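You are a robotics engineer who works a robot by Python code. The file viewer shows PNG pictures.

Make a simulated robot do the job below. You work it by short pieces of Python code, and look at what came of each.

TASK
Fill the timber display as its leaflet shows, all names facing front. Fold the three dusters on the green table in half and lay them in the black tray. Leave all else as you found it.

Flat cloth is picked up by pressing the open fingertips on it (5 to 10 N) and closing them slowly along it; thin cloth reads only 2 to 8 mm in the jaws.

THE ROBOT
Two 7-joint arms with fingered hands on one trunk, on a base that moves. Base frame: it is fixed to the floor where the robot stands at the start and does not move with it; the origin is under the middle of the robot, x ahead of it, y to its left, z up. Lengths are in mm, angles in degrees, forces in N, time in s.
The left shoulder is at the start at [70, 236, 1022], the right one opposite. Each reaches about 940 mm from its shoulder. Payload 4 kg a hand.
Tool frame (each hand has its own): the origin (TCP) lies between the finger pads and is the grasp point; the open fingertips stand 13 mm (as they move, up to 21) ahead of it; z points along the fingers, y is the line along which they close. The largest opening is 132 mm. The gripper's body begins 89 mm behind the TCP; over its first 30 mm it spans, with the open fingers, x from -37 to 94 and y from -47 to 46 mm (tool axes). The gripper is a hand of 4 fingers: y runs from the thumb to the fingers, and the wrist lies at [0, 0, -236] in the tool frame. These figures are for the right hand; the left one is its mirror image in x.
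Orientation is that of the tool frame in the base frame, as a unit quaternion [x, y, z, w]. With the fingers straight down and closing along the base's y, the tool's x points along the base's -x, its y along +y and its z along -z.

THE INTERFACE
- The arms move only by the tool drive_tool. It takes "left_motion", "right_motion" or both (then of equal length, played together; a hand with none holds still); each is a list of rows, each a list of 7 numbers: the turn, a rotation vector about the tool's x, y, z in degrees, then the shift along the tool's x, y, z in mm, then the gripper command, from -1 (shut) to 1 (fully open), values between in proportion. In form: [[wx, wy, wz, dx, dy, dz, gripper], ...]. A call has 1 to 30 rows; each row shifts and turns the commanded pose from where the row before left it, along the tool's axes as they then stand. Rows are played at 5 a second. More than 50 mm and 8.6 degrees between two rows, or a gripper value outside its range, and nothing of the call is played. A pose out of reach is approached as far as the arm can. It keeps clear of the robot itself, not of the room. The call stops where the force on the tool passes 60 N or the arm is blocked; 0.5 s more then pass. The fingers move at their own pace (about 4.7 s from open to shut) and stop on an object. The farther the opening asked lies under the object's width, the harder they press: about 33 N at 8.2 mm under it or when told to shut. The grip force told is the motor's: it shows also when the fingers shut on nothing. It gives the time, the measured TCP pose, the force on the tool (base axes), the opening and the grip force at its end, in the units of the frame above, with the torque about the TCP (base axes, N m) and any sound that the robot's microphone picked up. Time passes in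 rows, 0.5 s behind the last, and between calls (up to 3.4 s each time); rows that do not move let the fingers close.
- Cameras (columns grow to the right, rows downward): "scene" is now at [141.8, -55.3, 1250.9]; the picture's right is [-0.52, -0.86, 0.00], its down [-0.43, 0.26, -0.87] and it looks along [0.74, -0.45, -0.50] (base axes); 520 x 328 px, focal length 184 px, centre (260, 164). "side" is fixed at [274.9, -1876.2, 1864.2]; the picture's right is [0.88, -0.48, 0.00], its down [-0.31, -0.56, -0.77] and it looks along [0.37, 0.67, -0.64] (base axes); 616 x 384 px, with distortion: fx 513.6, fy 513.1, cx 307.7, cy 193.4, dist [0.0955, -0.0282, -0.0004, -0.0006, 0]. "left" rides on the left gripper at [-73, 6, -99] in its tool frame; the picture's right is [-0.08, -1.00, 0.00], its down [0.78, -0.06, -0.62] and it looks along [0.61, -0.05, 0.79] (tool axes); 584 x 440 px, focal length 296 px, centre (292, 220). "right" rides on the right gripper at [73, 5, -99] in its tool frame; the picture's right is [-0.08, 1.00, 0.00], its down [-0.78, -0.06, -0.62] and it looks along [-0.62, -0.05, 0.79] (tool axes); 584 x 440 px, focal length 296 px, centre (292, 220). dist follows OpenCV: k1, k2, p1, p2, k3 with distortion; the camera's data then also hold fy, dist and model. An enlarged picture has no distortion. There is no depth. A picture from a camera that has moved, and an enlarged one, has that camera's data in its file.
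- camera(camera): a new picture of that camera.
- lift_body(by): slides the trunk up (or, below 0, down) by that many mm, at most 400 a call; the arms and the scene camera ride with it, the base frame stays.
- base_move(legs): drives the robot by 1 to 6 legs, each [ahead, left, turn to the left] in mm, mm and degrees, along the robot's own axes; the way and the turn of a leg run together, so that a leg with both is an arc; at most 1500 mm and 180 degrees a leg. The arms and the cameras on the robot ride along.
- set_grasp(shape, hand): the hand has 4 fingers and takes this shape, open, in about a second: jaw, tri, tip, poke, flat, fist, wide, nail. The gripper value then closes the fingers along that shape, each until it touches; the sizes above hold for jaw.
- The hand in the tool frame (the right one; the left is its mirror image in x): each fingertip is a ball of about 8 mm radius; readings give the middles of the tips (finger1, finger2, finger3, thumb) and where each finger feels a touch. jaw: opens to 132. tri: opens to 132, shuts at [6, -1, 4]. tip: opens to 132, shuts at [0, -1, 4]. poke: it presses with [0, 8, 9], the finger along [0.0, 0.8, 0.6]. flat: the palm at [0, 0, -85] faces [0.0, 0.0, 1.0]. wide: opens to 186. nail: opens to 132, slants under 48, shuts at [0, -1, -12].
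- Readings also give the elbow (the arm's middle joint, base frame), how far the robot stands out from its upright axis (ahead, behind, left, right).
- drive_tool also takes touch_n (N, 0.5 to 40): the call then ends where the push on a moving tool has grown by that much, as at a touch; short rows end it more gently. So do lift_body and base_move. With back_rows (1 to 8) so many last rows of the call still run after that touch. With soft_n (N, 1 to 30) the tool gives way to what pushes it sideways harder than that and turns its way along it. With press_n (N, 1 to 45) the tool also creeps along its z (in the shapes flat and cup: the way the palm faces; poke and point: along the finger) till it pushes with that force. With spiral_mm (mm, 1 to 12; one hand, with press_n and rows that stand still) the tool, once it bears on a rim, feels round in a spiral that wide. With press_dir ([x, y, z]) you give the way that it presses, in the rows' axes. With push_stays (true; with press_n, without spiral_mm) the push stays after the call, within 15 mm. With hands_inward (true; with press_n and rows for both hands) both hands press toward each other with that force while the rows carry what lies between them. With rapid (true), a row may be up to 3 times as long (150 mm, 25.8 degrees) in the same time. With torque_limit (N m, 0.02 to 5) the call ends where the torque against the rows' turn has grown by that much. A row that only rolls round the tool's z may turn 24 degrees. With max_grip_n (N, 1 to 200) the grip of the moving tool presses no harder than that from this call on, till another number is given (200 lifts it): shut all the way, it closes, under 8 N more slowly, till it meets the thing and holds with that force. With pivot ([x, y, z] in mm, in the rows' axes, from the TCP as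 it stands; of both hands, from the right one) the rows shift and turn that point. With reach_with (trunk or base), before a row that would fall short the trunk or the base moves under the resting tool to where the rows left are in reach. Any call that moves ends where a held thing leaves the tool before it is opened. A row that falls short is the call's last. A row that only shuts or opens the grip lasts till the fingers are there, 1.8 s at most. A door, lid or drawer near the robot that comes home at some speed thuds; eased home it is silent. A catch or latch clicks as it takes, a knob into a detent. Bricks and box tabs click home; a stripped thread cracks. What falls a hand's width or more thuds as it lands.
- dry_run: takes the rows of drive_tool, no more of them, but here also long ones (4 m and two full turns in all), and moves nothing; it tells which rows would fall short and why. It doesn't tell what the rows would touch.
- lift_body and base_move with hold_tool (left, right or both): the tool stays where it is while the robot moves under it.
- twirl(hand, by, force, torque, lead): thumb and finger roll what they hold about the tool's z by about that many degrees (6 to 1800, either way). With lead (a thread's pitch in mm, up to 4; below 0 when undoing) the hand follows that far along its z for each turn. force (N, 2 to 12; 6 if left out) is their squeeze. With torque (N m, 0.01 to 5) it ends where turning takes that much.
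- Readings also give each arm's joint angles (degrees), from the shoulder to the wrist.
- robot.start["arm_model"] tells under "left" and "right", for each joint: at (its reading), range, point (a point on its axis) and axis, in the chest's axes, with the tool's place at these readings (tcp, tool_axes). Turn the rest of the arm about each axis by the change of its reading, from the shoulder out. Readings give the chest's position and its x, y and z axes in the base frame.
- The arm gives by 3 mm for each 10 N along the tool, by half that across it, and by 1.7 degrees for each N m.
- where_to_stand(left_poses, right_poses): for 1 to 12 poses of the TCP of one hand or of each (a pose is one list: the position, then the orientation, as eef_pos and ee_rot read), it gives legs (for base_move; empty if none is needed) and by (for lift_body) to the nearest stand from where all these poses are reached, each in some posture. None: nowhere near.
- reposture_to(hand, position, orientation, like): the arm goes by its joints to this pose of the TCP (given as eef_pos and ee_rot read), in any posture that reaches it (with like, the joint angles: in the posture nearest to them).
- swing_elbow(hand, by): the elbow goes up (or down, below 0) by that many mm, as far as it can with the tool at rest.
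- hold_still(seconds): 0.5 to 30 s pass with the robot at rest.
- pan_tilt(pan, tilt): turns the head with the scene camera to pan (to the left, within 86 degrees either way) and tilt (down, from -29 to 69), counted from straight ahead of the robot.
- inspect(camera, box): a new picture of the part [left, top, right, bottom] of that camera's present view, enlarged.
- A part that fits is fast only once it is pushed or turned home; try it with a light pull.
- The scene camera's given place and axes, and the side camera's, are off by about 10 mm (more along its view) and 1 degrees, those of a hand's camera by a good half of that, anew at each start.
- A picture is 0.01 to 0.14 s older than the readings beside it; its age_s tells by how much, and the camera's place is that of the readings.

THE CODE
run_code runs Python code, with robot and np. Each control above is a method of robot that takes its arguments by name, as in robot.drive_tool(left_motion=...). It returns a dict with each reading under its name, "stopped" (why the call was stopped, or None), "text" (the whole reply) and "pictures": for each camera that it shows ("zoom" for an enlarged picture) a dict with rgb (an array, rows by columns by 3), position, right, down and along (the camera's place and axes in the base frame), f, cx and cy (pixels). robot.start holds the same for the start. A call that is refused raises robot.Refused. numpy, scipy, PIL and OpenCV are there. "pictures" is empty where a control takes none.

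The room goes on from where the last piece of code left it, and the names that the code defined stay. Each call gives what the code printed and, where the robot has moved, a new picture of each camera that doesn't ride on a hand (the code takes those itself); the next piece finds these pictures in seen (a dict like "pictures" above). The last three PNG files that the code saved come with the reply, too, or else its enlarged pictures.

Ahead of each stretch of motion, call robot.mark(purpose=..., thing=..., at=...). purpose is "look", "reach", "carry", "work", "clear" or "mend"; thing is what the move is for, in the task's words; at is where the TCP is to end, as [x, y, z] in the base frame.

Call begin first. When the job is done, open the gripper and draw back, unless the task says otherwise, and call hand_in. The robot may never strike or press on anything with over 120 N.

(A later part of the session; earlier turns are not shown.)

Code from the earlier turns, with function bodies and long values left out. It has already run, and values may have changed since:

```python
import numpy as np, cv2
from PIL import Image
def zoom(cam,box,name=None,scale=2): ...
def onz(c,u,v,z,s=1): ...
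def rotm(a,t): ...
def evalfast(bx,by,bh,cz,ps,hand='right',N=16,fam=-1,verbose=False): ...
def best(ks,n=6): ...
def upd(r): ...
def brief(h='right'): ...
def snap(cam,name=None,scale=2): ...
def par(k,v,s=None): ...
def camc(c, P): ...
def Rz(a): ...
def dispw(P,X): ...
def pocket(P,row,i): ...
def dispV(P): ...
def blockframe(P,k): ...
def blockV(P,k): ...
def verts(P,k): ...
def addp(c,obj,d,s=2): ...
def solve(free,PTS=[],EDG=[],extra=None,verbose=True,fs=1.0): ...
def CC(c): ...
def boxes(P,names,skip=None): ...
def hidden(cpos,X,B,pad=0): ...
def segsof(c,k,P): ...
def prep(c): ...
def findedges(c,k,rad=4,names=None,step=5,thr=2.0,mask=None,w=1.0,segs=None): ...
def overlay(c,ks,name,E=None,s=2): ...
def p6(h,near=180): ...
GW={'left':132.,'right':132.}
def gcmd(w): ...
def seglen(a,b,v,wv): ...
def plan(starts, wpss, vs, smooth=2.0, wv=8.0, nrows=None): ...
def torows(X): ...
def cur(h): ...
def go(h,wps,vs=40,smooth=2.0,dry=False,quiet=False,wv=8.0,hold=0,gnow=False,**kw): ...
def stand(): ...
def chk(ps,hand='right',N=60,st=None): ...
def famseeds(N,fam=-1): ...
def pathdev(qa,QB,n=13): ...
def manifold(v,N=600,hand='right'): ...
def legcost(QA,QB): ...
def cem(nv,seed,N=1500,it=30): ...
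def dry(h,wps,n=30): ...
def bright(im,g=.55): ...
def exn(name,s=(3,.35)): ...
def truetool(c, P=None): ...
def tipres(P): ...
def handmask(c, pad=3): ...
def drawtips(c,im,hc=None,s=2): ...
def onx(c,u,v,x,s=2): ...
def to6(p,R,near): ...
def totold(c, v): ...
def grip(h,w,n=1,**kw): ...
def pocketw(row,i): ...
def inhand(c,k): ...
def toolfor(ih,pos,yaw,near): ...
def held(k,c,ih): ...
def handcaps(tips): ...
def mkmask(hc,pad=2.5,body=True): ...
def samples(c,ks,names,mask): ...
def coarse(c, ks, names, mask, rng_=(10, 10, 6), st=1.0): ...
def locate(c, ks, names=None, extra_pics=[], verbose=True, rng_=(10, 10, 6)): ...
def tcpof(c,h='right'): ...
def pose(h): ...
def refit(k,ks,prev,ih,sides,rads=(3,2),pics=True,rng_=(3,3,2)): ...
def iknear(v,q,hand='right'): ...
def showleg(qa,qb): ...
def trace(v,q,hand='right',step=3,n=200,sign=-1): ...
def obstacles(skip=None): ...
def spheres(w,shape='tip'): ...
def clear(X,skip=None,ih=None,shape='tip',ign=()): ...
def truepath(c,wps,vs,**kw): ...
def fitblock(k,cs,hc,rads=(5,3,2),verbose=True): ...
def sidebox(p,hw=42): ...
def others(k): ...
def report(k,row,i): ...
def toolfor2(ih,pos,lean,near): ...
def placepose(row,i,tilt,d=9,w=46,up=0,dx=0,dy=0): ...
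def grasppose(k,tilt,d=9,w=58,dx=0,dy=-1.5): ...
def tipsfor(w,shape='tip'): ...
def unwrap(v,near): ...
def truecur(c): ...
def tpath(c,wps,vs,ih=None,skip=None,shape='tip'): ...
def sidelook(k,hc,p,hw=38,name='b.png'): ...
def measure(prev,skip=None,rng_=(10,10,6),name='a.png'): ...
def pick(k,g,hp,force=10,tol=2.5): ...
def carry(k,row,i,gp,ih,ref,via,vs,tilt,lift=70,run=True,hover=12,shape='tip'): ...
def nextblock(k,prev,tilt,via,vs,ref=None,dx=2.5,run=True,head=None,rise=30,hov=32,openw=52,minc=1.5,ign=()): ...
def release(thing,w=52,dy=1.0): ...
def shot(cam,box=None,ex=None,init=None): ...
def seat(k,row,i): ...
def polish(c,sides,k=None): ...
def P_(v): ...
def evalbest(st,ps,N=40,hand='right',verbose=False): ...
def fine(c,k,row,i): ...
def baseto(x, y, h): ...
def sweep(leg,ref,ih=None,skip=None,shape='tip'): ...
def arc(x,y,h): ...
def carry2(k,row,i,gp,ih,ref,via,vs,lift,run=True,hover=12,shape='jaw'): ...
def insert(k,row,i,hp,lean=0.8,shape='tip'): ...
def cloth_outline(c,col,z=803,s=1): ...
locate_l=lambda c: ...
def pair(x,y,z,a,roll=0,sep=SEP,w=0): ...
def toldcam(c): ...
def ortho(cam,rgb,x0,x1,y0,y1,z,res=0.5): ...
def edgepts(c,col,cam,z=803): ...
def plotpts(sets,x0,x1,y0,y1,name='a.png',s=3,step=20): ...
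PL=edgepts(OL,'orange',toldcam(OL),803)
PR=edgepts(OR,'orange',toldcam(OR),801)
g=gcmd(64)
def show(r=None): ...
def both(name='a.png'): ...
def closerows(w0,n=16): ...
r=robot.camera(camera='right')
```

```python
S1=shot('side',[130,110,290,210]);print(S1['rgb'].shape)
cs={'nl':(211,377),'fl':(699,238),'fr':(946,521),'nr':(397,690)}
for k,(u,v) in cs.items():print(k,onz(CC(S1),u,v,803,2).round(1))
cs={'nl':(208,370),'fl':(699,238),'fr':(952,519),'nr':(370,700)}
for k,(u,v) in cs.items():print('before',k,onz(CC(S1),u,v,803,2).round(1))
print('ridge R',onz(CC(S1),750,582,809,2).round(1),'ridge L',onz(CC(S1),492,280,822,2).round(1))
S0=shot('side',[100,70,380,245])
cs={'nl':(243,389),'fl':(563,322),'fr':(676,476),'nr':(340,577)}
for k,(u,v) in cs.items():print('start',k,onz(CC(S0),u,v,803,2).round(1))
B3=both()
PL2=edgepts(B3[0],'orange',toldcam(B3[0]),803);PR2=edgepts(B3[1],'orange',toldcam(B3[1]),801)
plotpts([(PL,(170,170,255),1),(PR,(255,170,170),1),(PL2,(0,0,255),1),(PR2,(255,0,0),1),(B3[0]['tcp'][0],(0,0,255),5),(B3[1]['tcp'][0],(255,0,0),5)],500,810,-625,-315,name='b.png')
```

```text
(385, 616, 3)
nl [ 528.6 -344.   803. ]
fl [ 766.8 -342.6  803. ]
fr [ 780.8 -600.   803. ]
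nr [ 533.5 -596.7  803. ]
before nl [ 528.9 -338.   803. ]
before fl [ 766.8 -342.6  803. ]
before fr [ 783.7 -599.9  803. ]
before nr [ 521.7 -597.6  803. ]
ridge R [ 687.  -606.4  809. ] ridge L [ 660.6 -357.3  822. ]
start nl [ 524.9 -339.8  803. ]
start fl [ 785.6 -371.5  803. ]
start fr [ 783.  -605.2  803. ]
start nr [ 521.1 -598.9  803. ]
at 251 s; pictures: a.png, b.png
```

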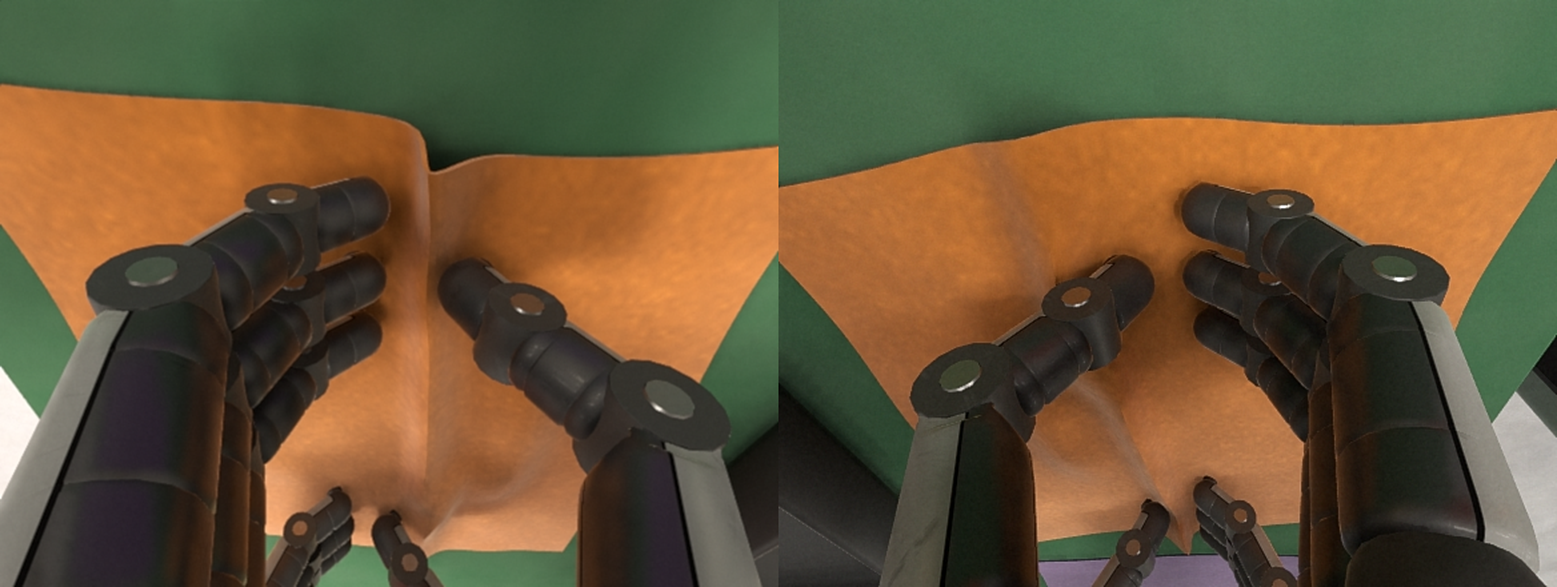

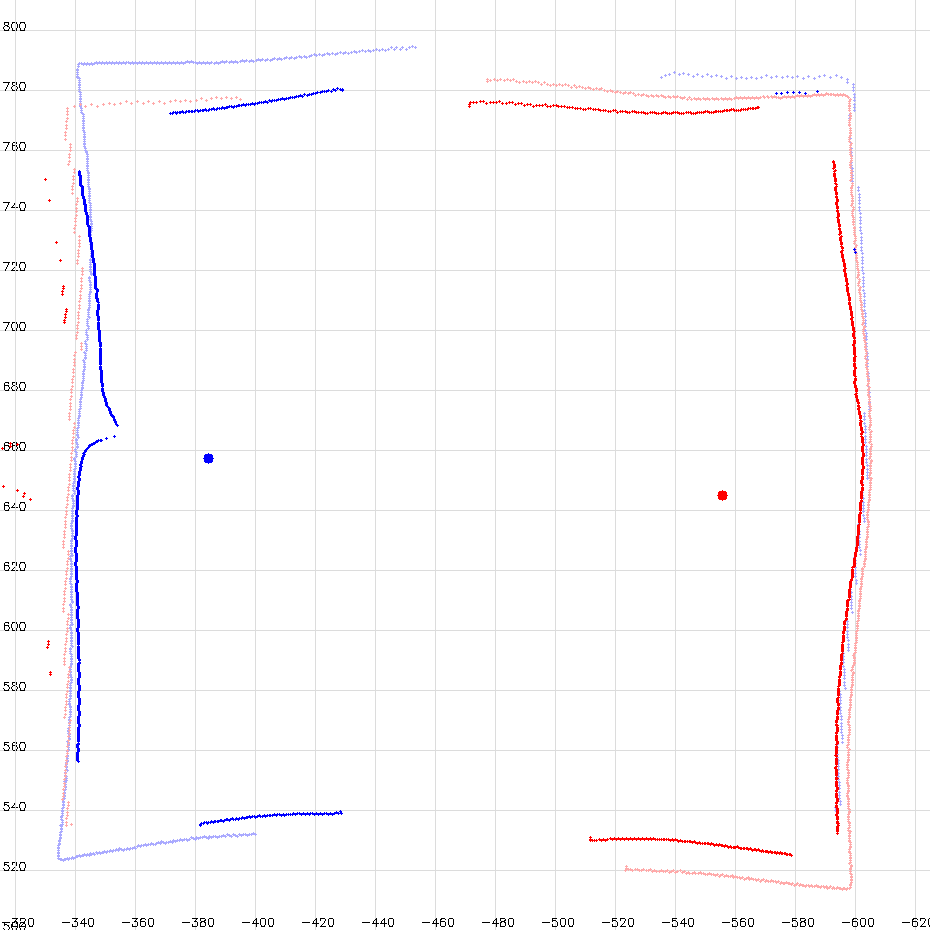

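```python
r=upd(robot.drive_tool(left_motion=[[0,0,0,0,0,0.8,-1],[0,0,0,0,0,0,-1]],press_n=6))
show(r);A4=both();z=zoom('side',[130,110,290,210],'b.png')
```

```text
left t 251.6 [ 656.3 -384.9  814.   269.3    0.1   -2.2    0. ] F [-0.6, -0.1, 4.9] M [0.01, 0.02, 0.04] w 7.2 gf 30.3 tips [[-21.9, -1.2, 2.5], [-0.2, 2.3, 4.2], [23.5, -3.8, 0.8], [-0.2, -15.3, 0.5]] q [  61.    4. -126.   97.  -55.  -31.    2.]
right t 251.6 [ 640.7 -555.2  816.4  269.8    0.2   -2.     0. ] F [-3.8, -1.5, 9.0] M [0.06, -0.06, 0.06] w 2.3 gf 0.0 tips [[23.3, 4.3, 4.9], [0.3, 4.4, 5.5], [-23.5, 6.9, 5.6], [0.3, -14.2, 3.1]] q [  58.   34. -124.  112.  -47.  -41.  -21.]
stopped None []
at 253 s; pictures: scene, side, a.png, b.png
```

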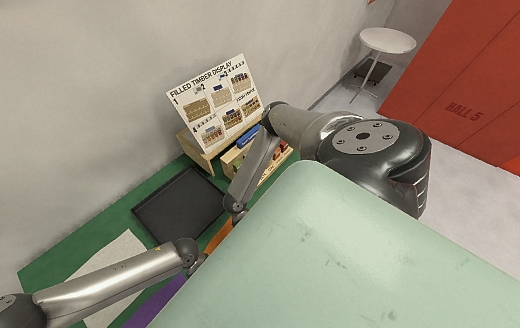

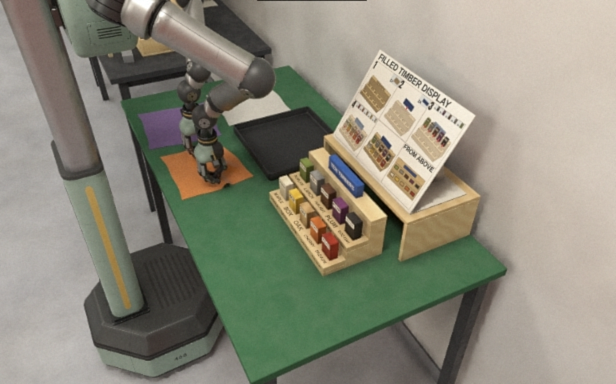

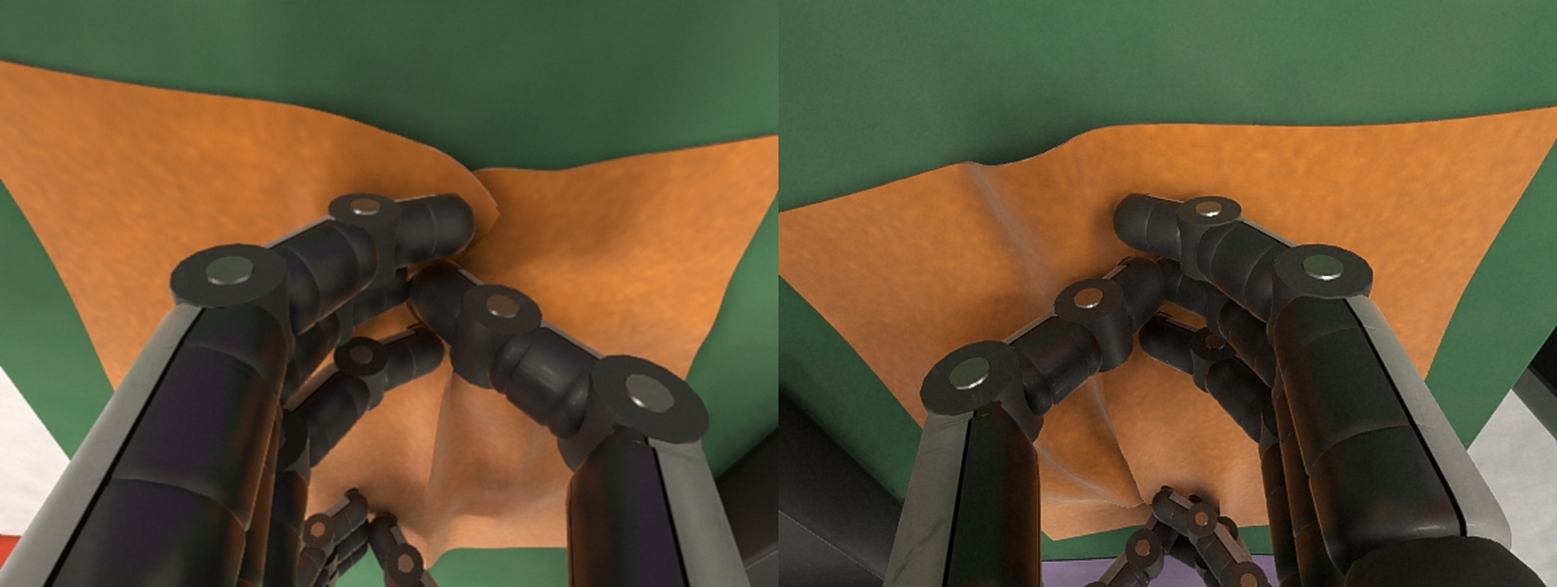

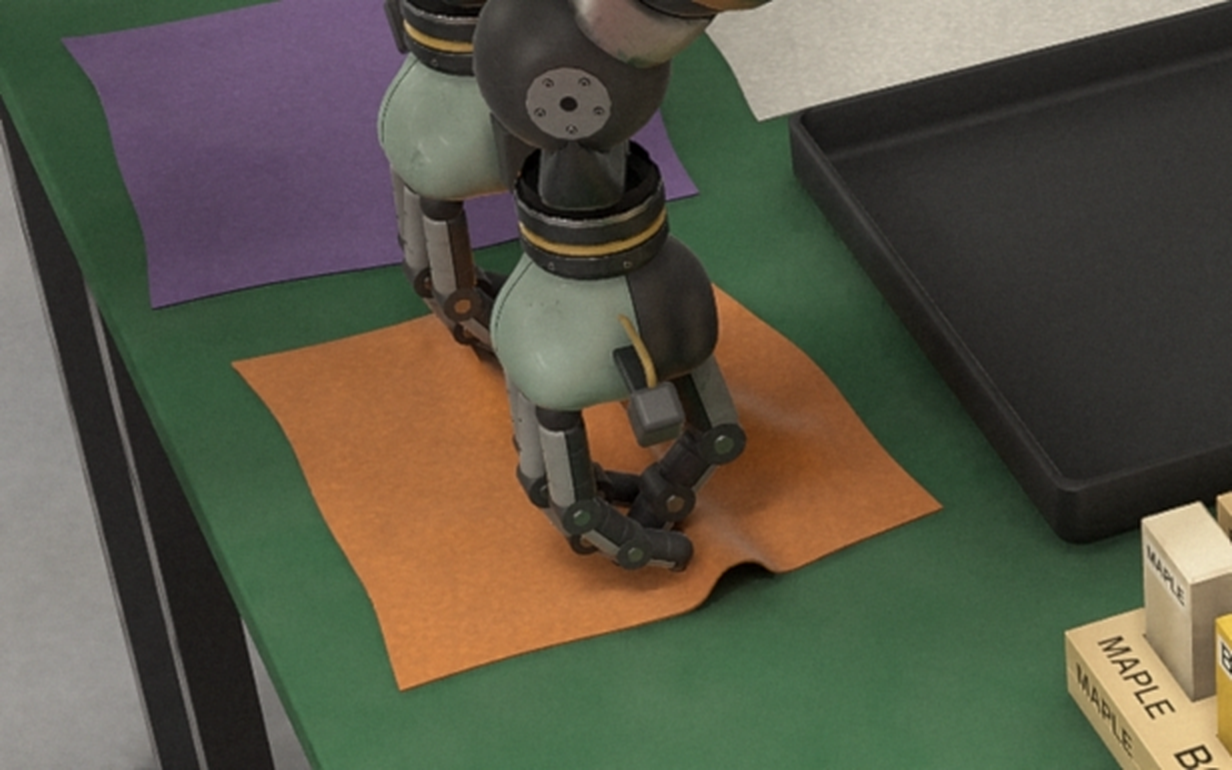

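```python
r=upd(robot.hold_still(seconds=0.5));show(r)
a=zoom('left',[230,110,430,330],'a.png');b=zoom('right',[230,330,350,440],'b.png');c_=zoom('right',[170,110,370,330],'c.png')
```

```text
left t 253.0 [ 657.4 -385.   815.   269.3    0.1   -2.2    0. ] F [1.0, -0.1, 6.0] M [-0.03, 0.05, 0.01] w 1.7 gf 30.4 tips [[-23.3, -9.9, -1.7], [0.1, 4.0, 4.4], [22.9, -10.1, -0.4], [-0.3, -10.6, 1.3]] q [  61.    4. -126.   98.  -55.  -31.    2.]
right t 253.0 [ 645.  -555.1  816.2  269.6    0.1   -1.7    0. ] F [1.8, -0.9, 8.6] M [0.03, -0.08, 0.0] w 0.0 gf 29.9 tips [[23.2, -11.8, -2.6], [0.3, 4.4, 5.5], [-23.2, -12.1, -2.0], [-0.5, -5.3, -0.4]] q [  58.   34. -124.  111.  -47.  -41.  -21.]
stopped None []
at 253 s; pictures: scene, side, a.png, b.png, c.png
```

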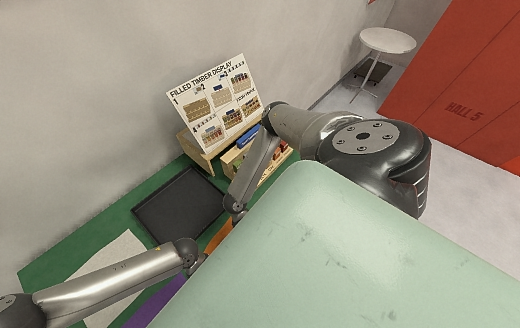

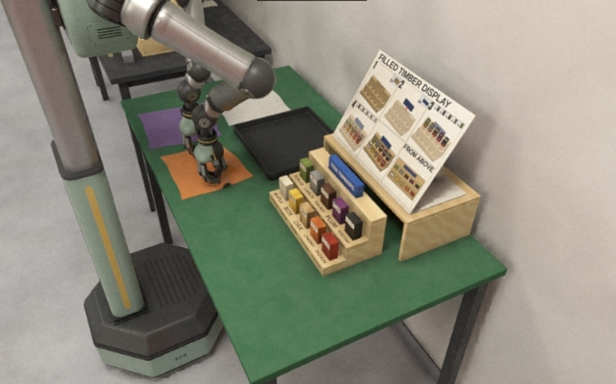

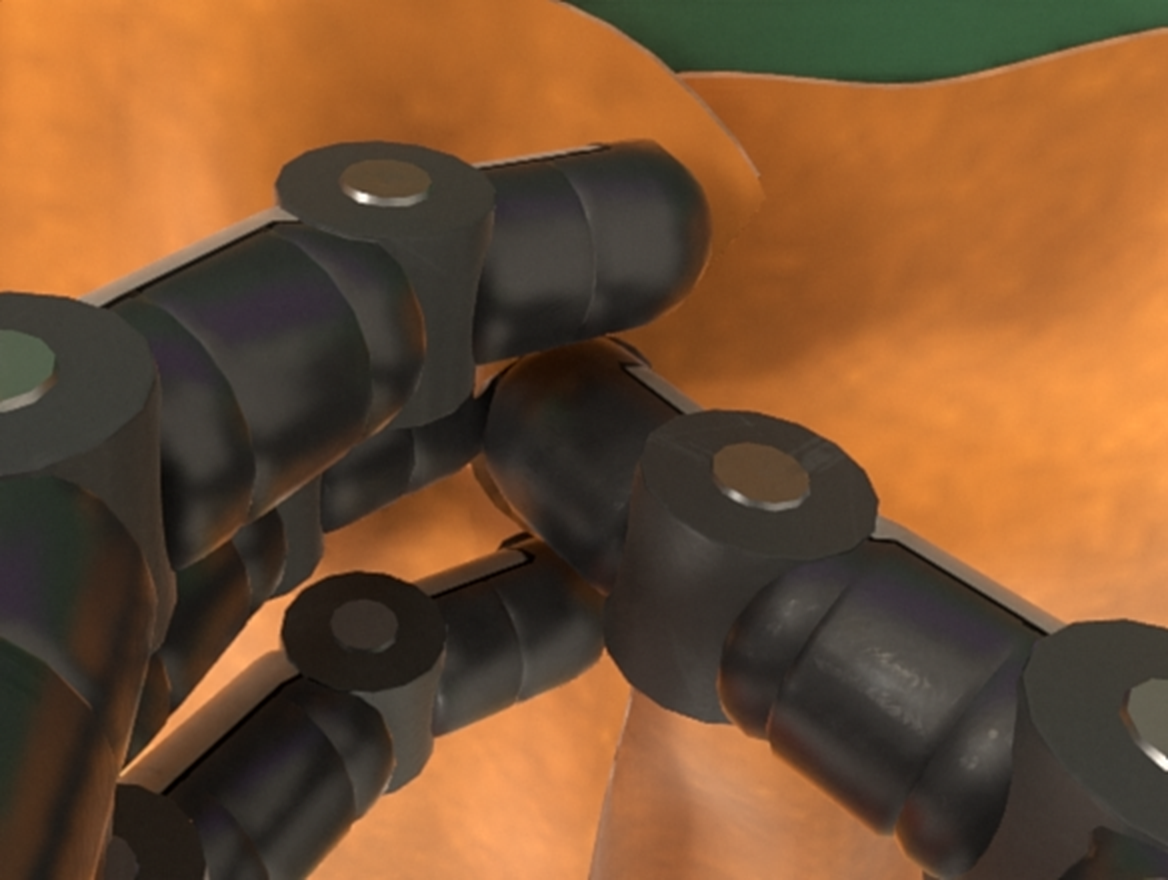

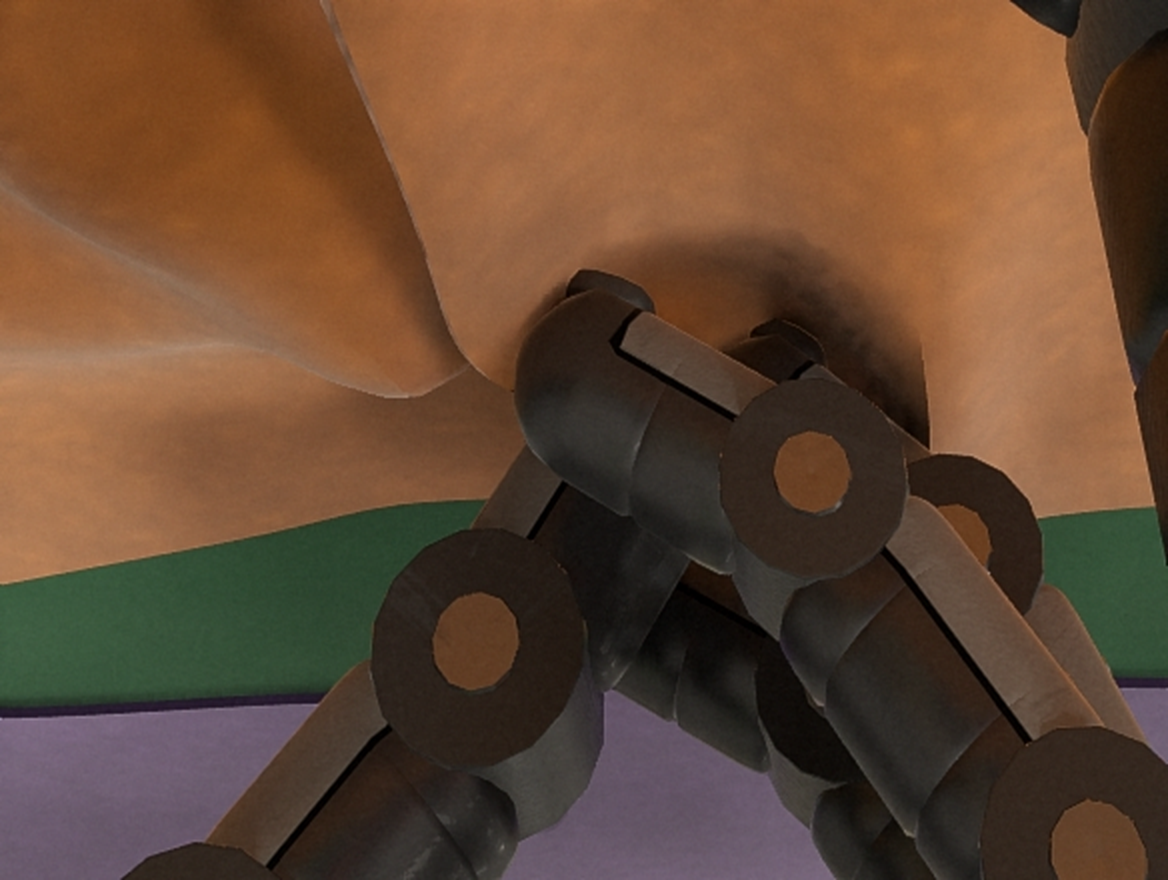

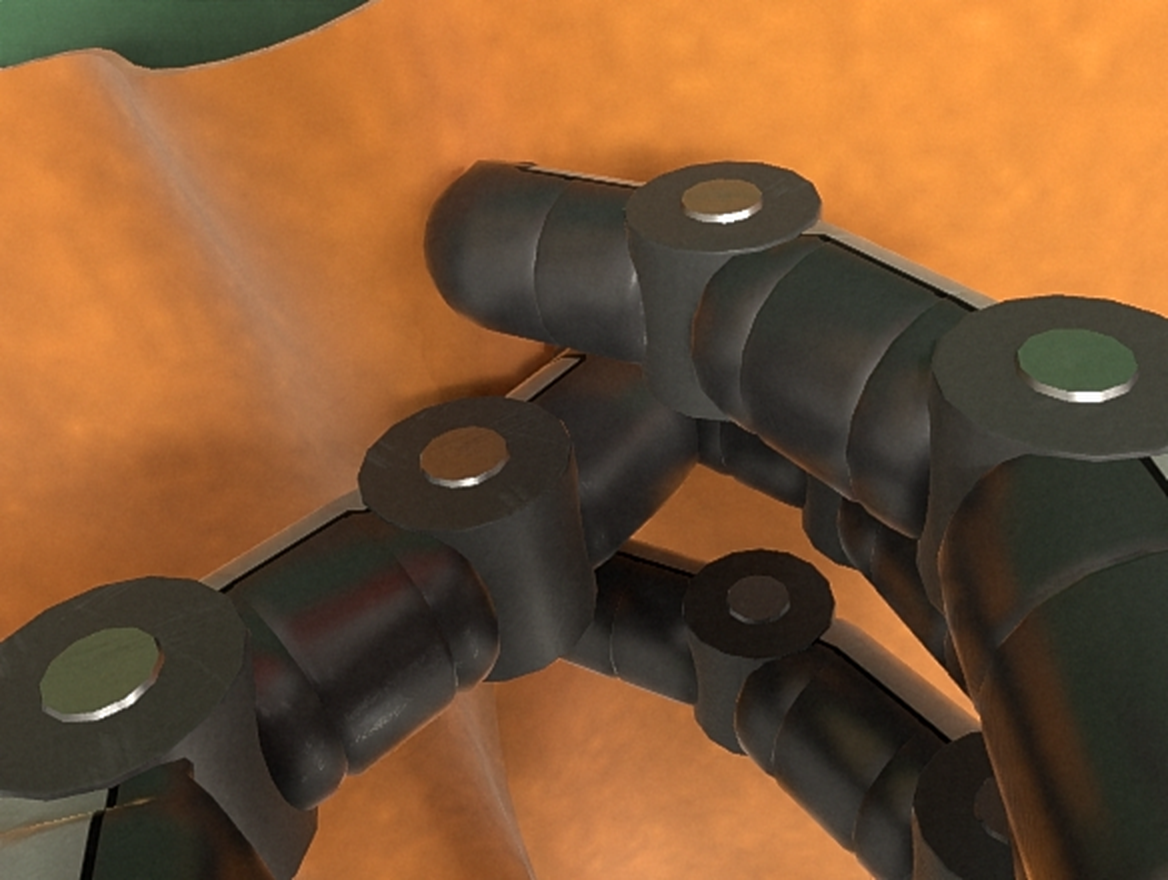

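```python
robot.mark(purpose="mend",thing="orange duster",at=[660,-552,835])
cl=cur('left');c=cur('right')
go(['left','right'],[[cl+[0,0,4,0,0,0,0],cl+[0,0,12,0,0,1,0]],[c+[0,0,10,0,0,0,0],c+[14,2,24,-.4,0,-1,60]]],[8,2],smooth=1)
show();A5=both();z=zoom('side',[130,110,290,210],'b.png')
```

```text
left t 256.1 rows 13 stop: None | at [ 658.2 -384.8  825.   269.3    0.1   -0.9] err [ 0.8  0.2 -1.9  0.   0.1  0.2] F [0.2, 0.0, -0.2] w 0.0 gf 30.4 q [  62.    4. -126.  100.  -57.  -33.    4.]
right t 256.1 rows 13 stop: None | at [ 658.  -553.1  837.6  269.1    0.3   -2.8] err [-1.  -0.1 -2.5 -0.1  0.1 -0.1] F [-0.7, -0.2, 0.3] w 51.0 gf 0.1 q [  60.   35. -122.  114.  -52.  -38.  -18.]
left t 256.1 [ 658.2 -384.8  825.   269.3    0.1   -0.9    0. ] F [0.2, 0.0, -0.2] M [-0.01, 0.04, 0.01] w 0.0 gf 30.4 tips [[-23.5, -10.9, -2.4], [-0.1, 5.4, 6.4], [23.1, -14.2, -1.7], [1.0, -9.2, 0.0]] q [  62.    4. -126.  100.  -57.  -33.    4.]
right t 256.1 [ 658.  -553.1  837.6  269.1    0.3   -2.8   60. ] F [-0.7, -0.2, 0.3] M [0.03, -0.11, 0.01] w 51.0 gf 0.1 tips [[23.3, 34.1, 4.8], [-0.4, 34.2, 5.2], [-23.3, 34.2, 5.1], [0.8, -34.3, 4.1]] q [  60.   35. -122.  114.  -52.  -38.  -18.]
at 256 s; pictures: scene, side, a.png, b.png
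```

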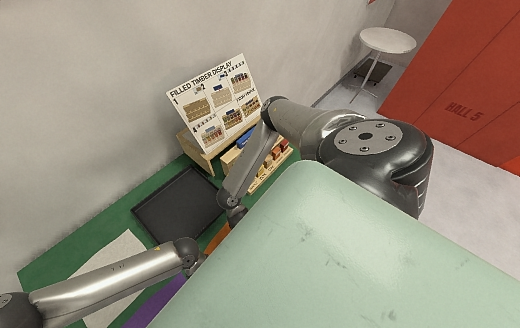

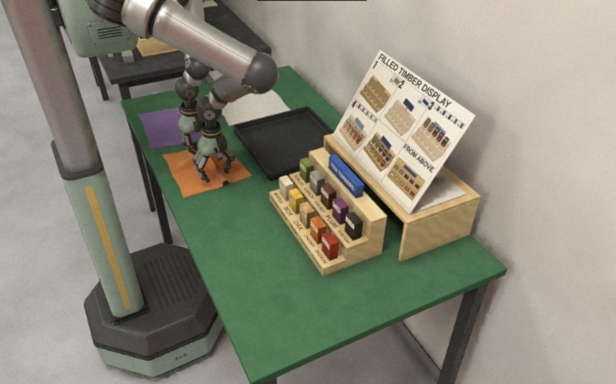

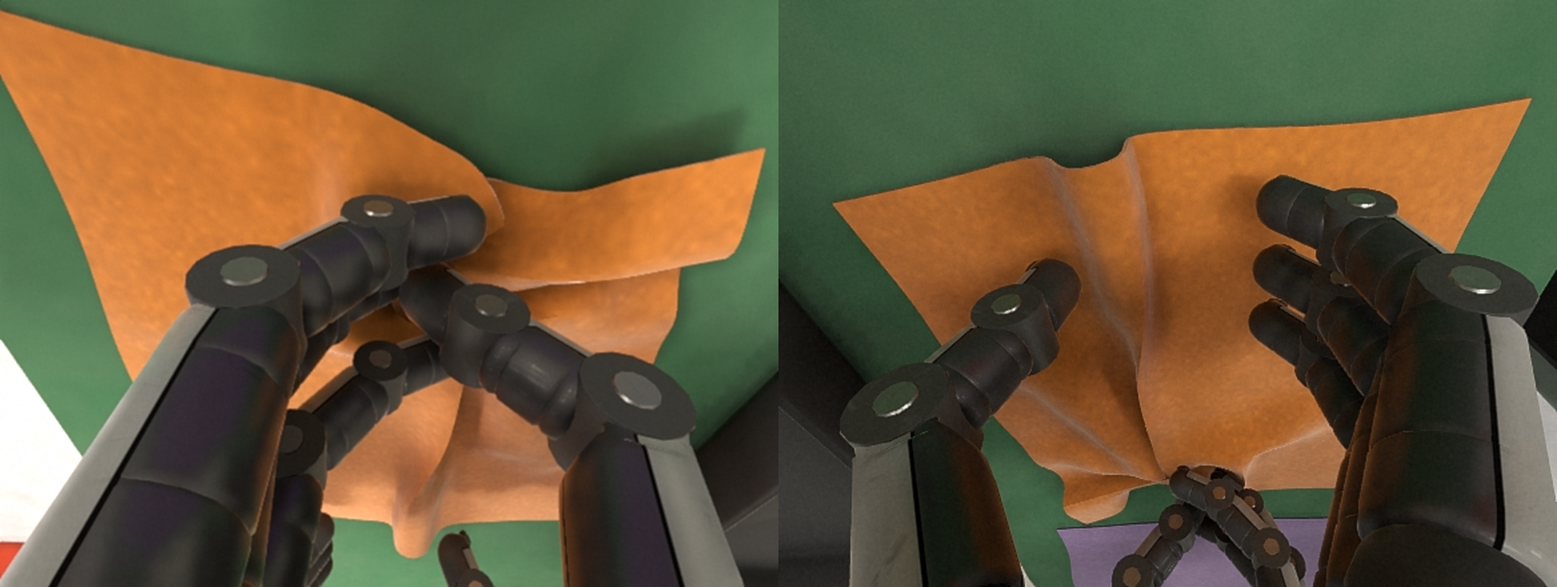

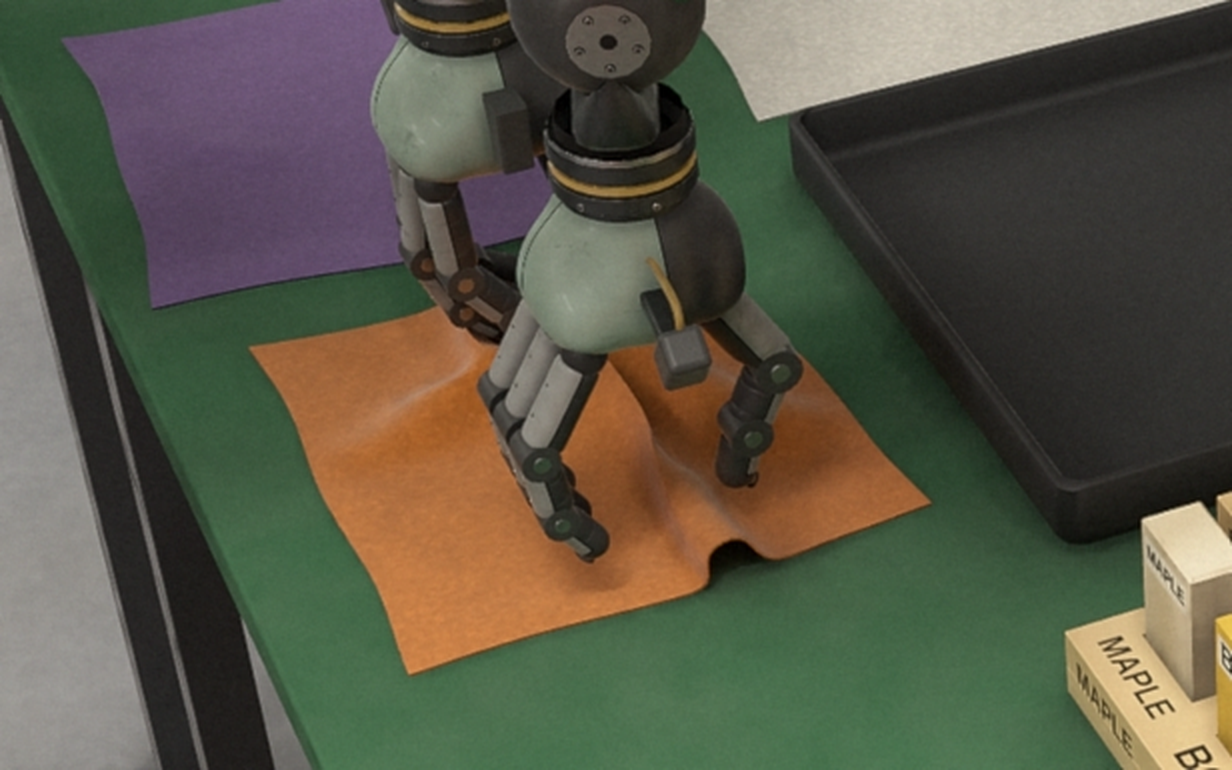

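```python
S1=shot('side',[180,145,260,195]);Image.fromarray(S1['rgb']).resize((1232,770),Image.LANCZOS).save('b.png')
R5=shot('right');Image.fromarray(R5['rgb']).resize((1168,880),Image.LANCZOS).save('a.png')
PR3=edgepts(R5,'orange',toldcam(R5),801)
plotpts([(PR,(255,170,170),1),(PR3,(255,0,0),1),(R5['tcp'][0],(255,0,0),5)],500,810,-625,-315,name='c.png')
```

```text
at 256 s; pictures: b.png, a.png, c.png
```

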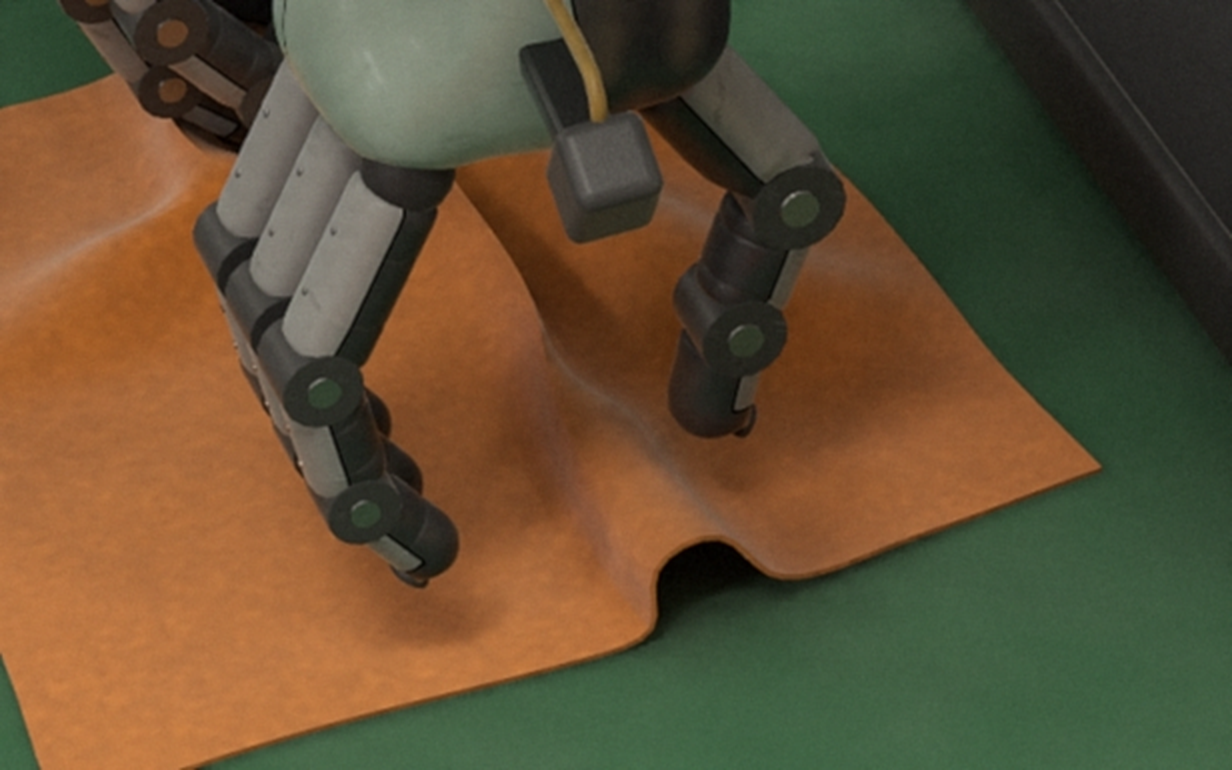

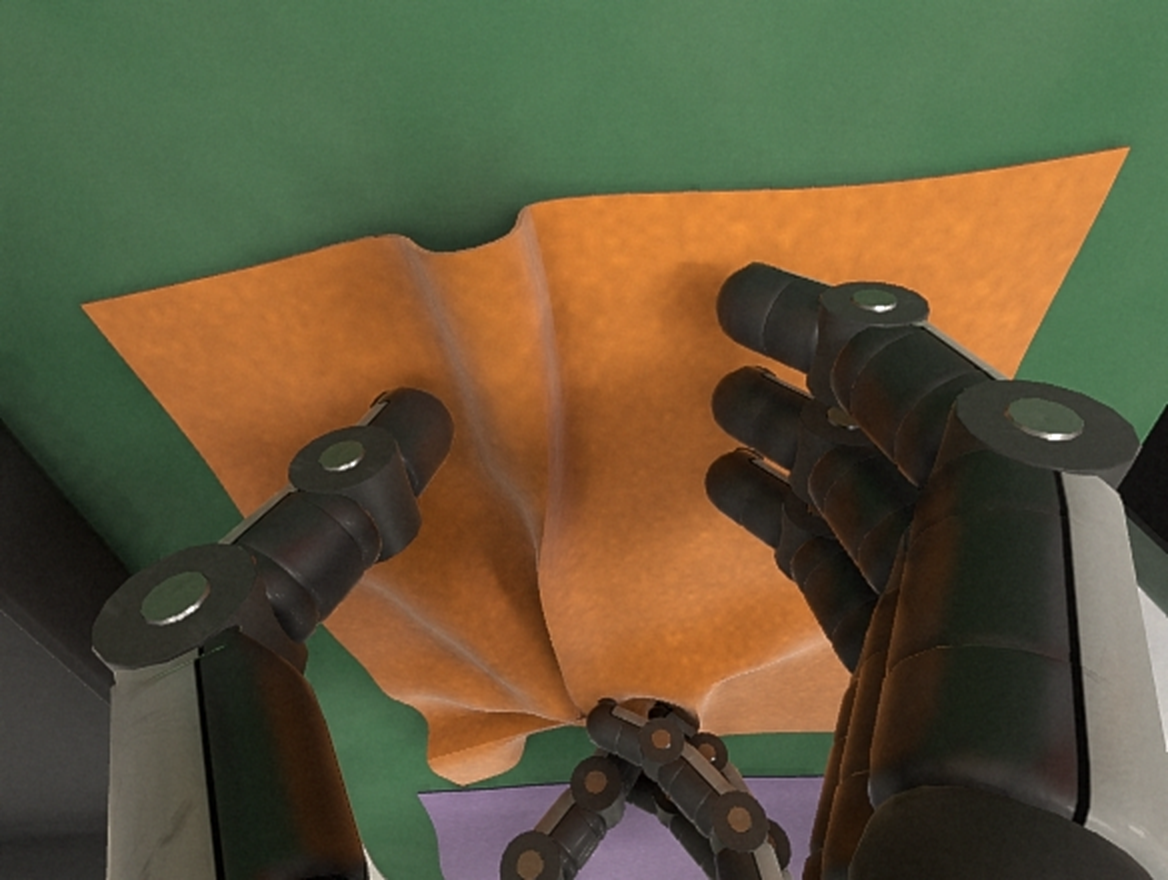

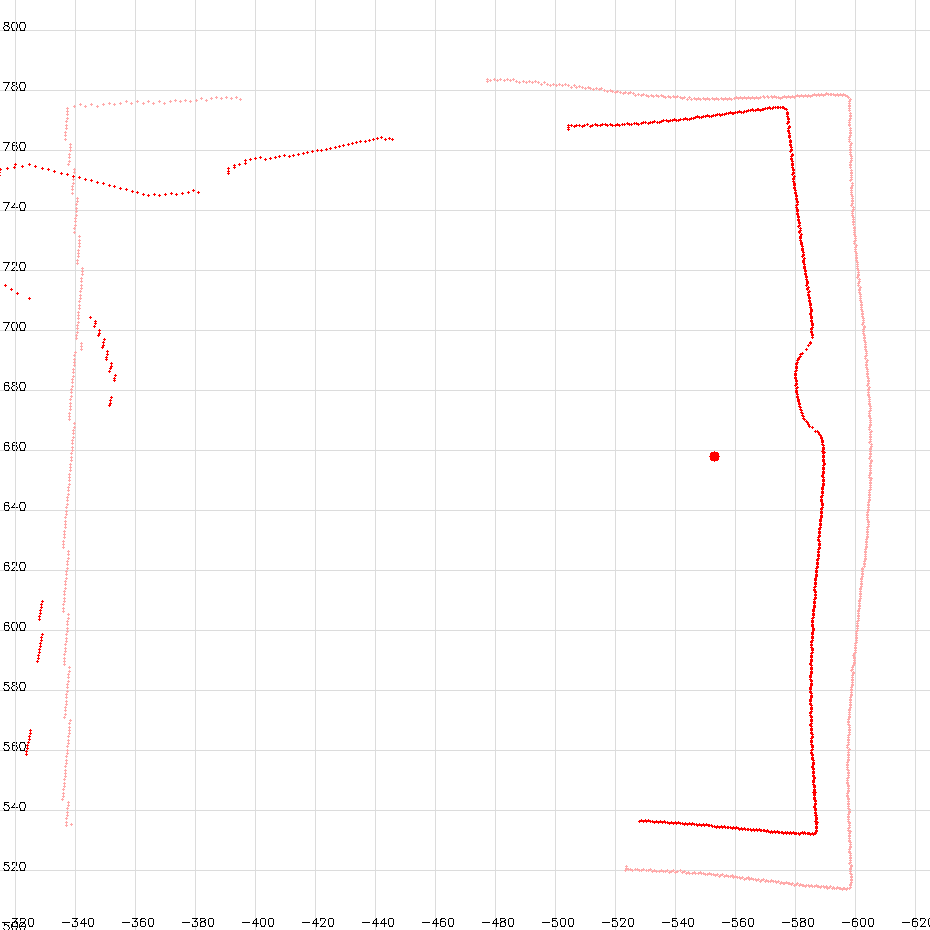

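```python
Rg=np.array([651,-540,819,269.2,0,-4,38.])
robot.mark(purpose="mend",thing="orange duster",at=[651,-540,815])
go('right',[Rg+[0,0,19,0,0,0,0],Rg],[6,6],smooth=1)
r=upd(robot.drive_tool(right_motion=[[0,0,0,0,0,0,gcmd(38)]]*4,press_n=8))
show(r);A6=both();z=zoom('side',[130,110,290,210],'b.png')
```

```text
right t 258.0 rows 7 stop: None | at [ 650.8 -540.1  818.7  269.1   -0.    -4.2] err [-0.2 -0.1 -0.3 -0.1 -0.  -0.2] F [-0.1, 0.2, 0.0] w 37.7 gf 0.1 q [  58.   32. -121.  109.  -52.  -37.  -18.]
left t 259.4 [ 657.9 -384.6  824.9  269.3    0.1   -0.9    0. ] F [0.1, 0.0, -0.2] M [-0.04, 0.01, 0.0] w 0.0 gf 30.0 tips [[-23.5, -10.9, -2.4], [-0.1, 5.4, 6.4], [23.1, -14.2, -1.7], [1.0, -9.2, 0.0]] q [  62.    4. -126.  100.  -57.  -33.    4.]
right t 259.4 [ 651.4 -540.2  816.6  269.1   -0.1   -3.7   38. ] F [0.1, -0.4, 4.9] M [0.05, -0.17, -0.01] w 39.4 gf 0.1 tips [[22.7, 27.3, 4.7], [-0.2, 27.4, 4.7], [-22.7, 28.1, 4.8], [0.1, -27.4, 3.3]] q [  58.   32. -121.  109.  -51.  -38.  -18.]
stopped None []
at 259 s; pictures: scene, side, a.png, b.png
```

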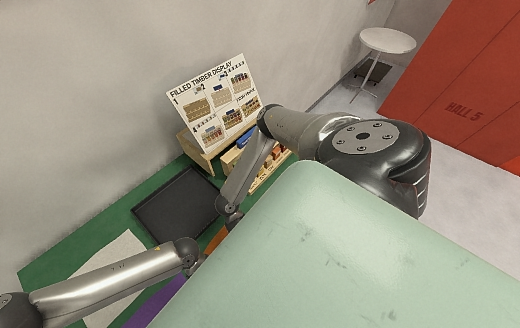

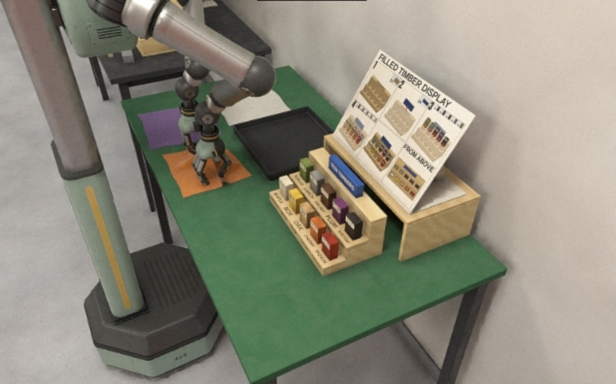

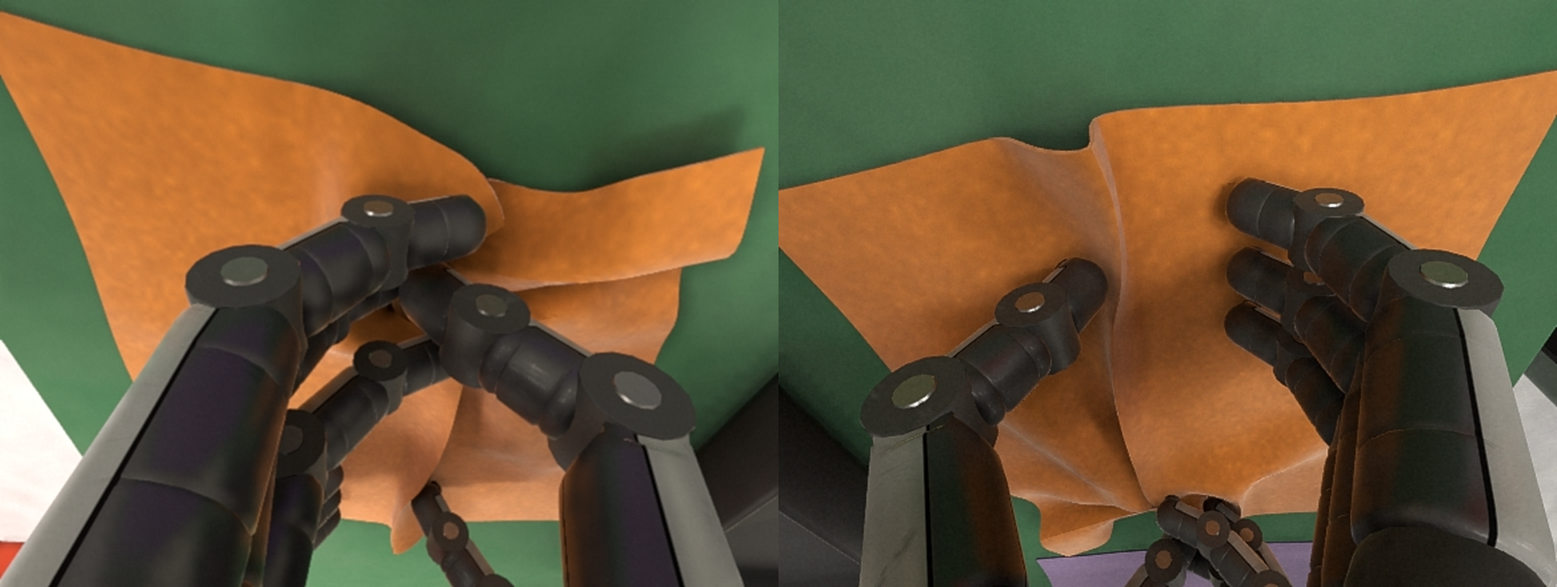

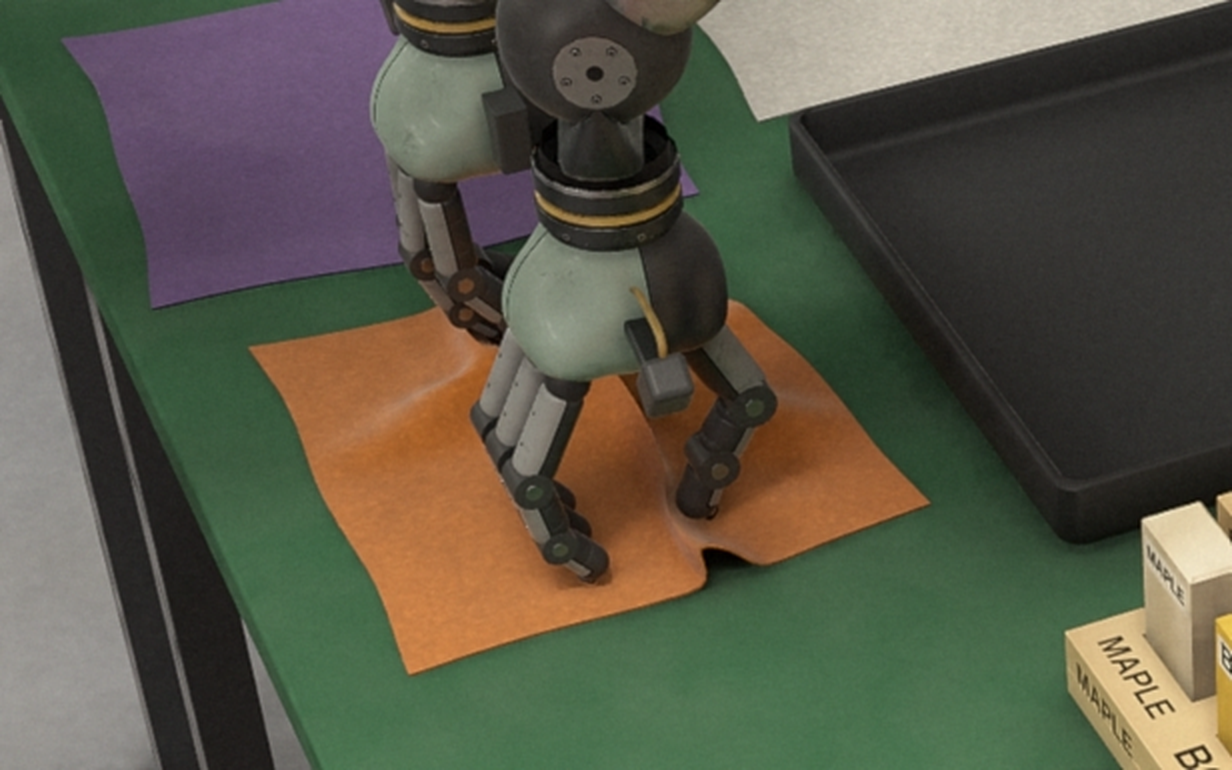

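```python
r=upd(robot.drive_tool(right_motion=[[0,0,0,0,0,0.6,gcmd(38)],[0,0,0,0,0,0,gcmd(38)],[0,0,0,0,0,0,-1],[0,0,0,0,0,0,-1]],press_n=8,max_grip_n=15));GW['right']=0
show(r);A7=both();z=zoom('side',[130,110,290,210],'b.png')
```

```text
left t 263.0 [ 658.  -384.8  825.1  269.3    0.1   -0.9    0. ] F [0.1, 0.0, -0.3] M [-0.04, 0.0, -0.01] w 0.0 gf 30.2 tips [[-23.5, -10.9, -2.4], [-0.1, 5.4, 6.4], [23.1, -14.2, -1.7], [1.0, -9.2, 0.0]] q [  62.    4. -126.  100.  -57.  -33.    4.]
right t 263.0 [ 652.4 -540.5  815.5  269.1   -0.1   -3.8    0. ] F [2.0, -0.9, 4.9] M [0.02, -0.17, 0.01] w 5.2 gf 15.4 tips [[22.3, -7.2, 2.4], [0.0, -1.2, 5.4], [-22.6, -6.5, 2.1], [-0.9, -18.9, 1.7]] q [  58.   32. -121.  109.  -51.  -37.  -19.]
stopped None []
at 263 s; pictures: scene, side, a.png, b.png
```

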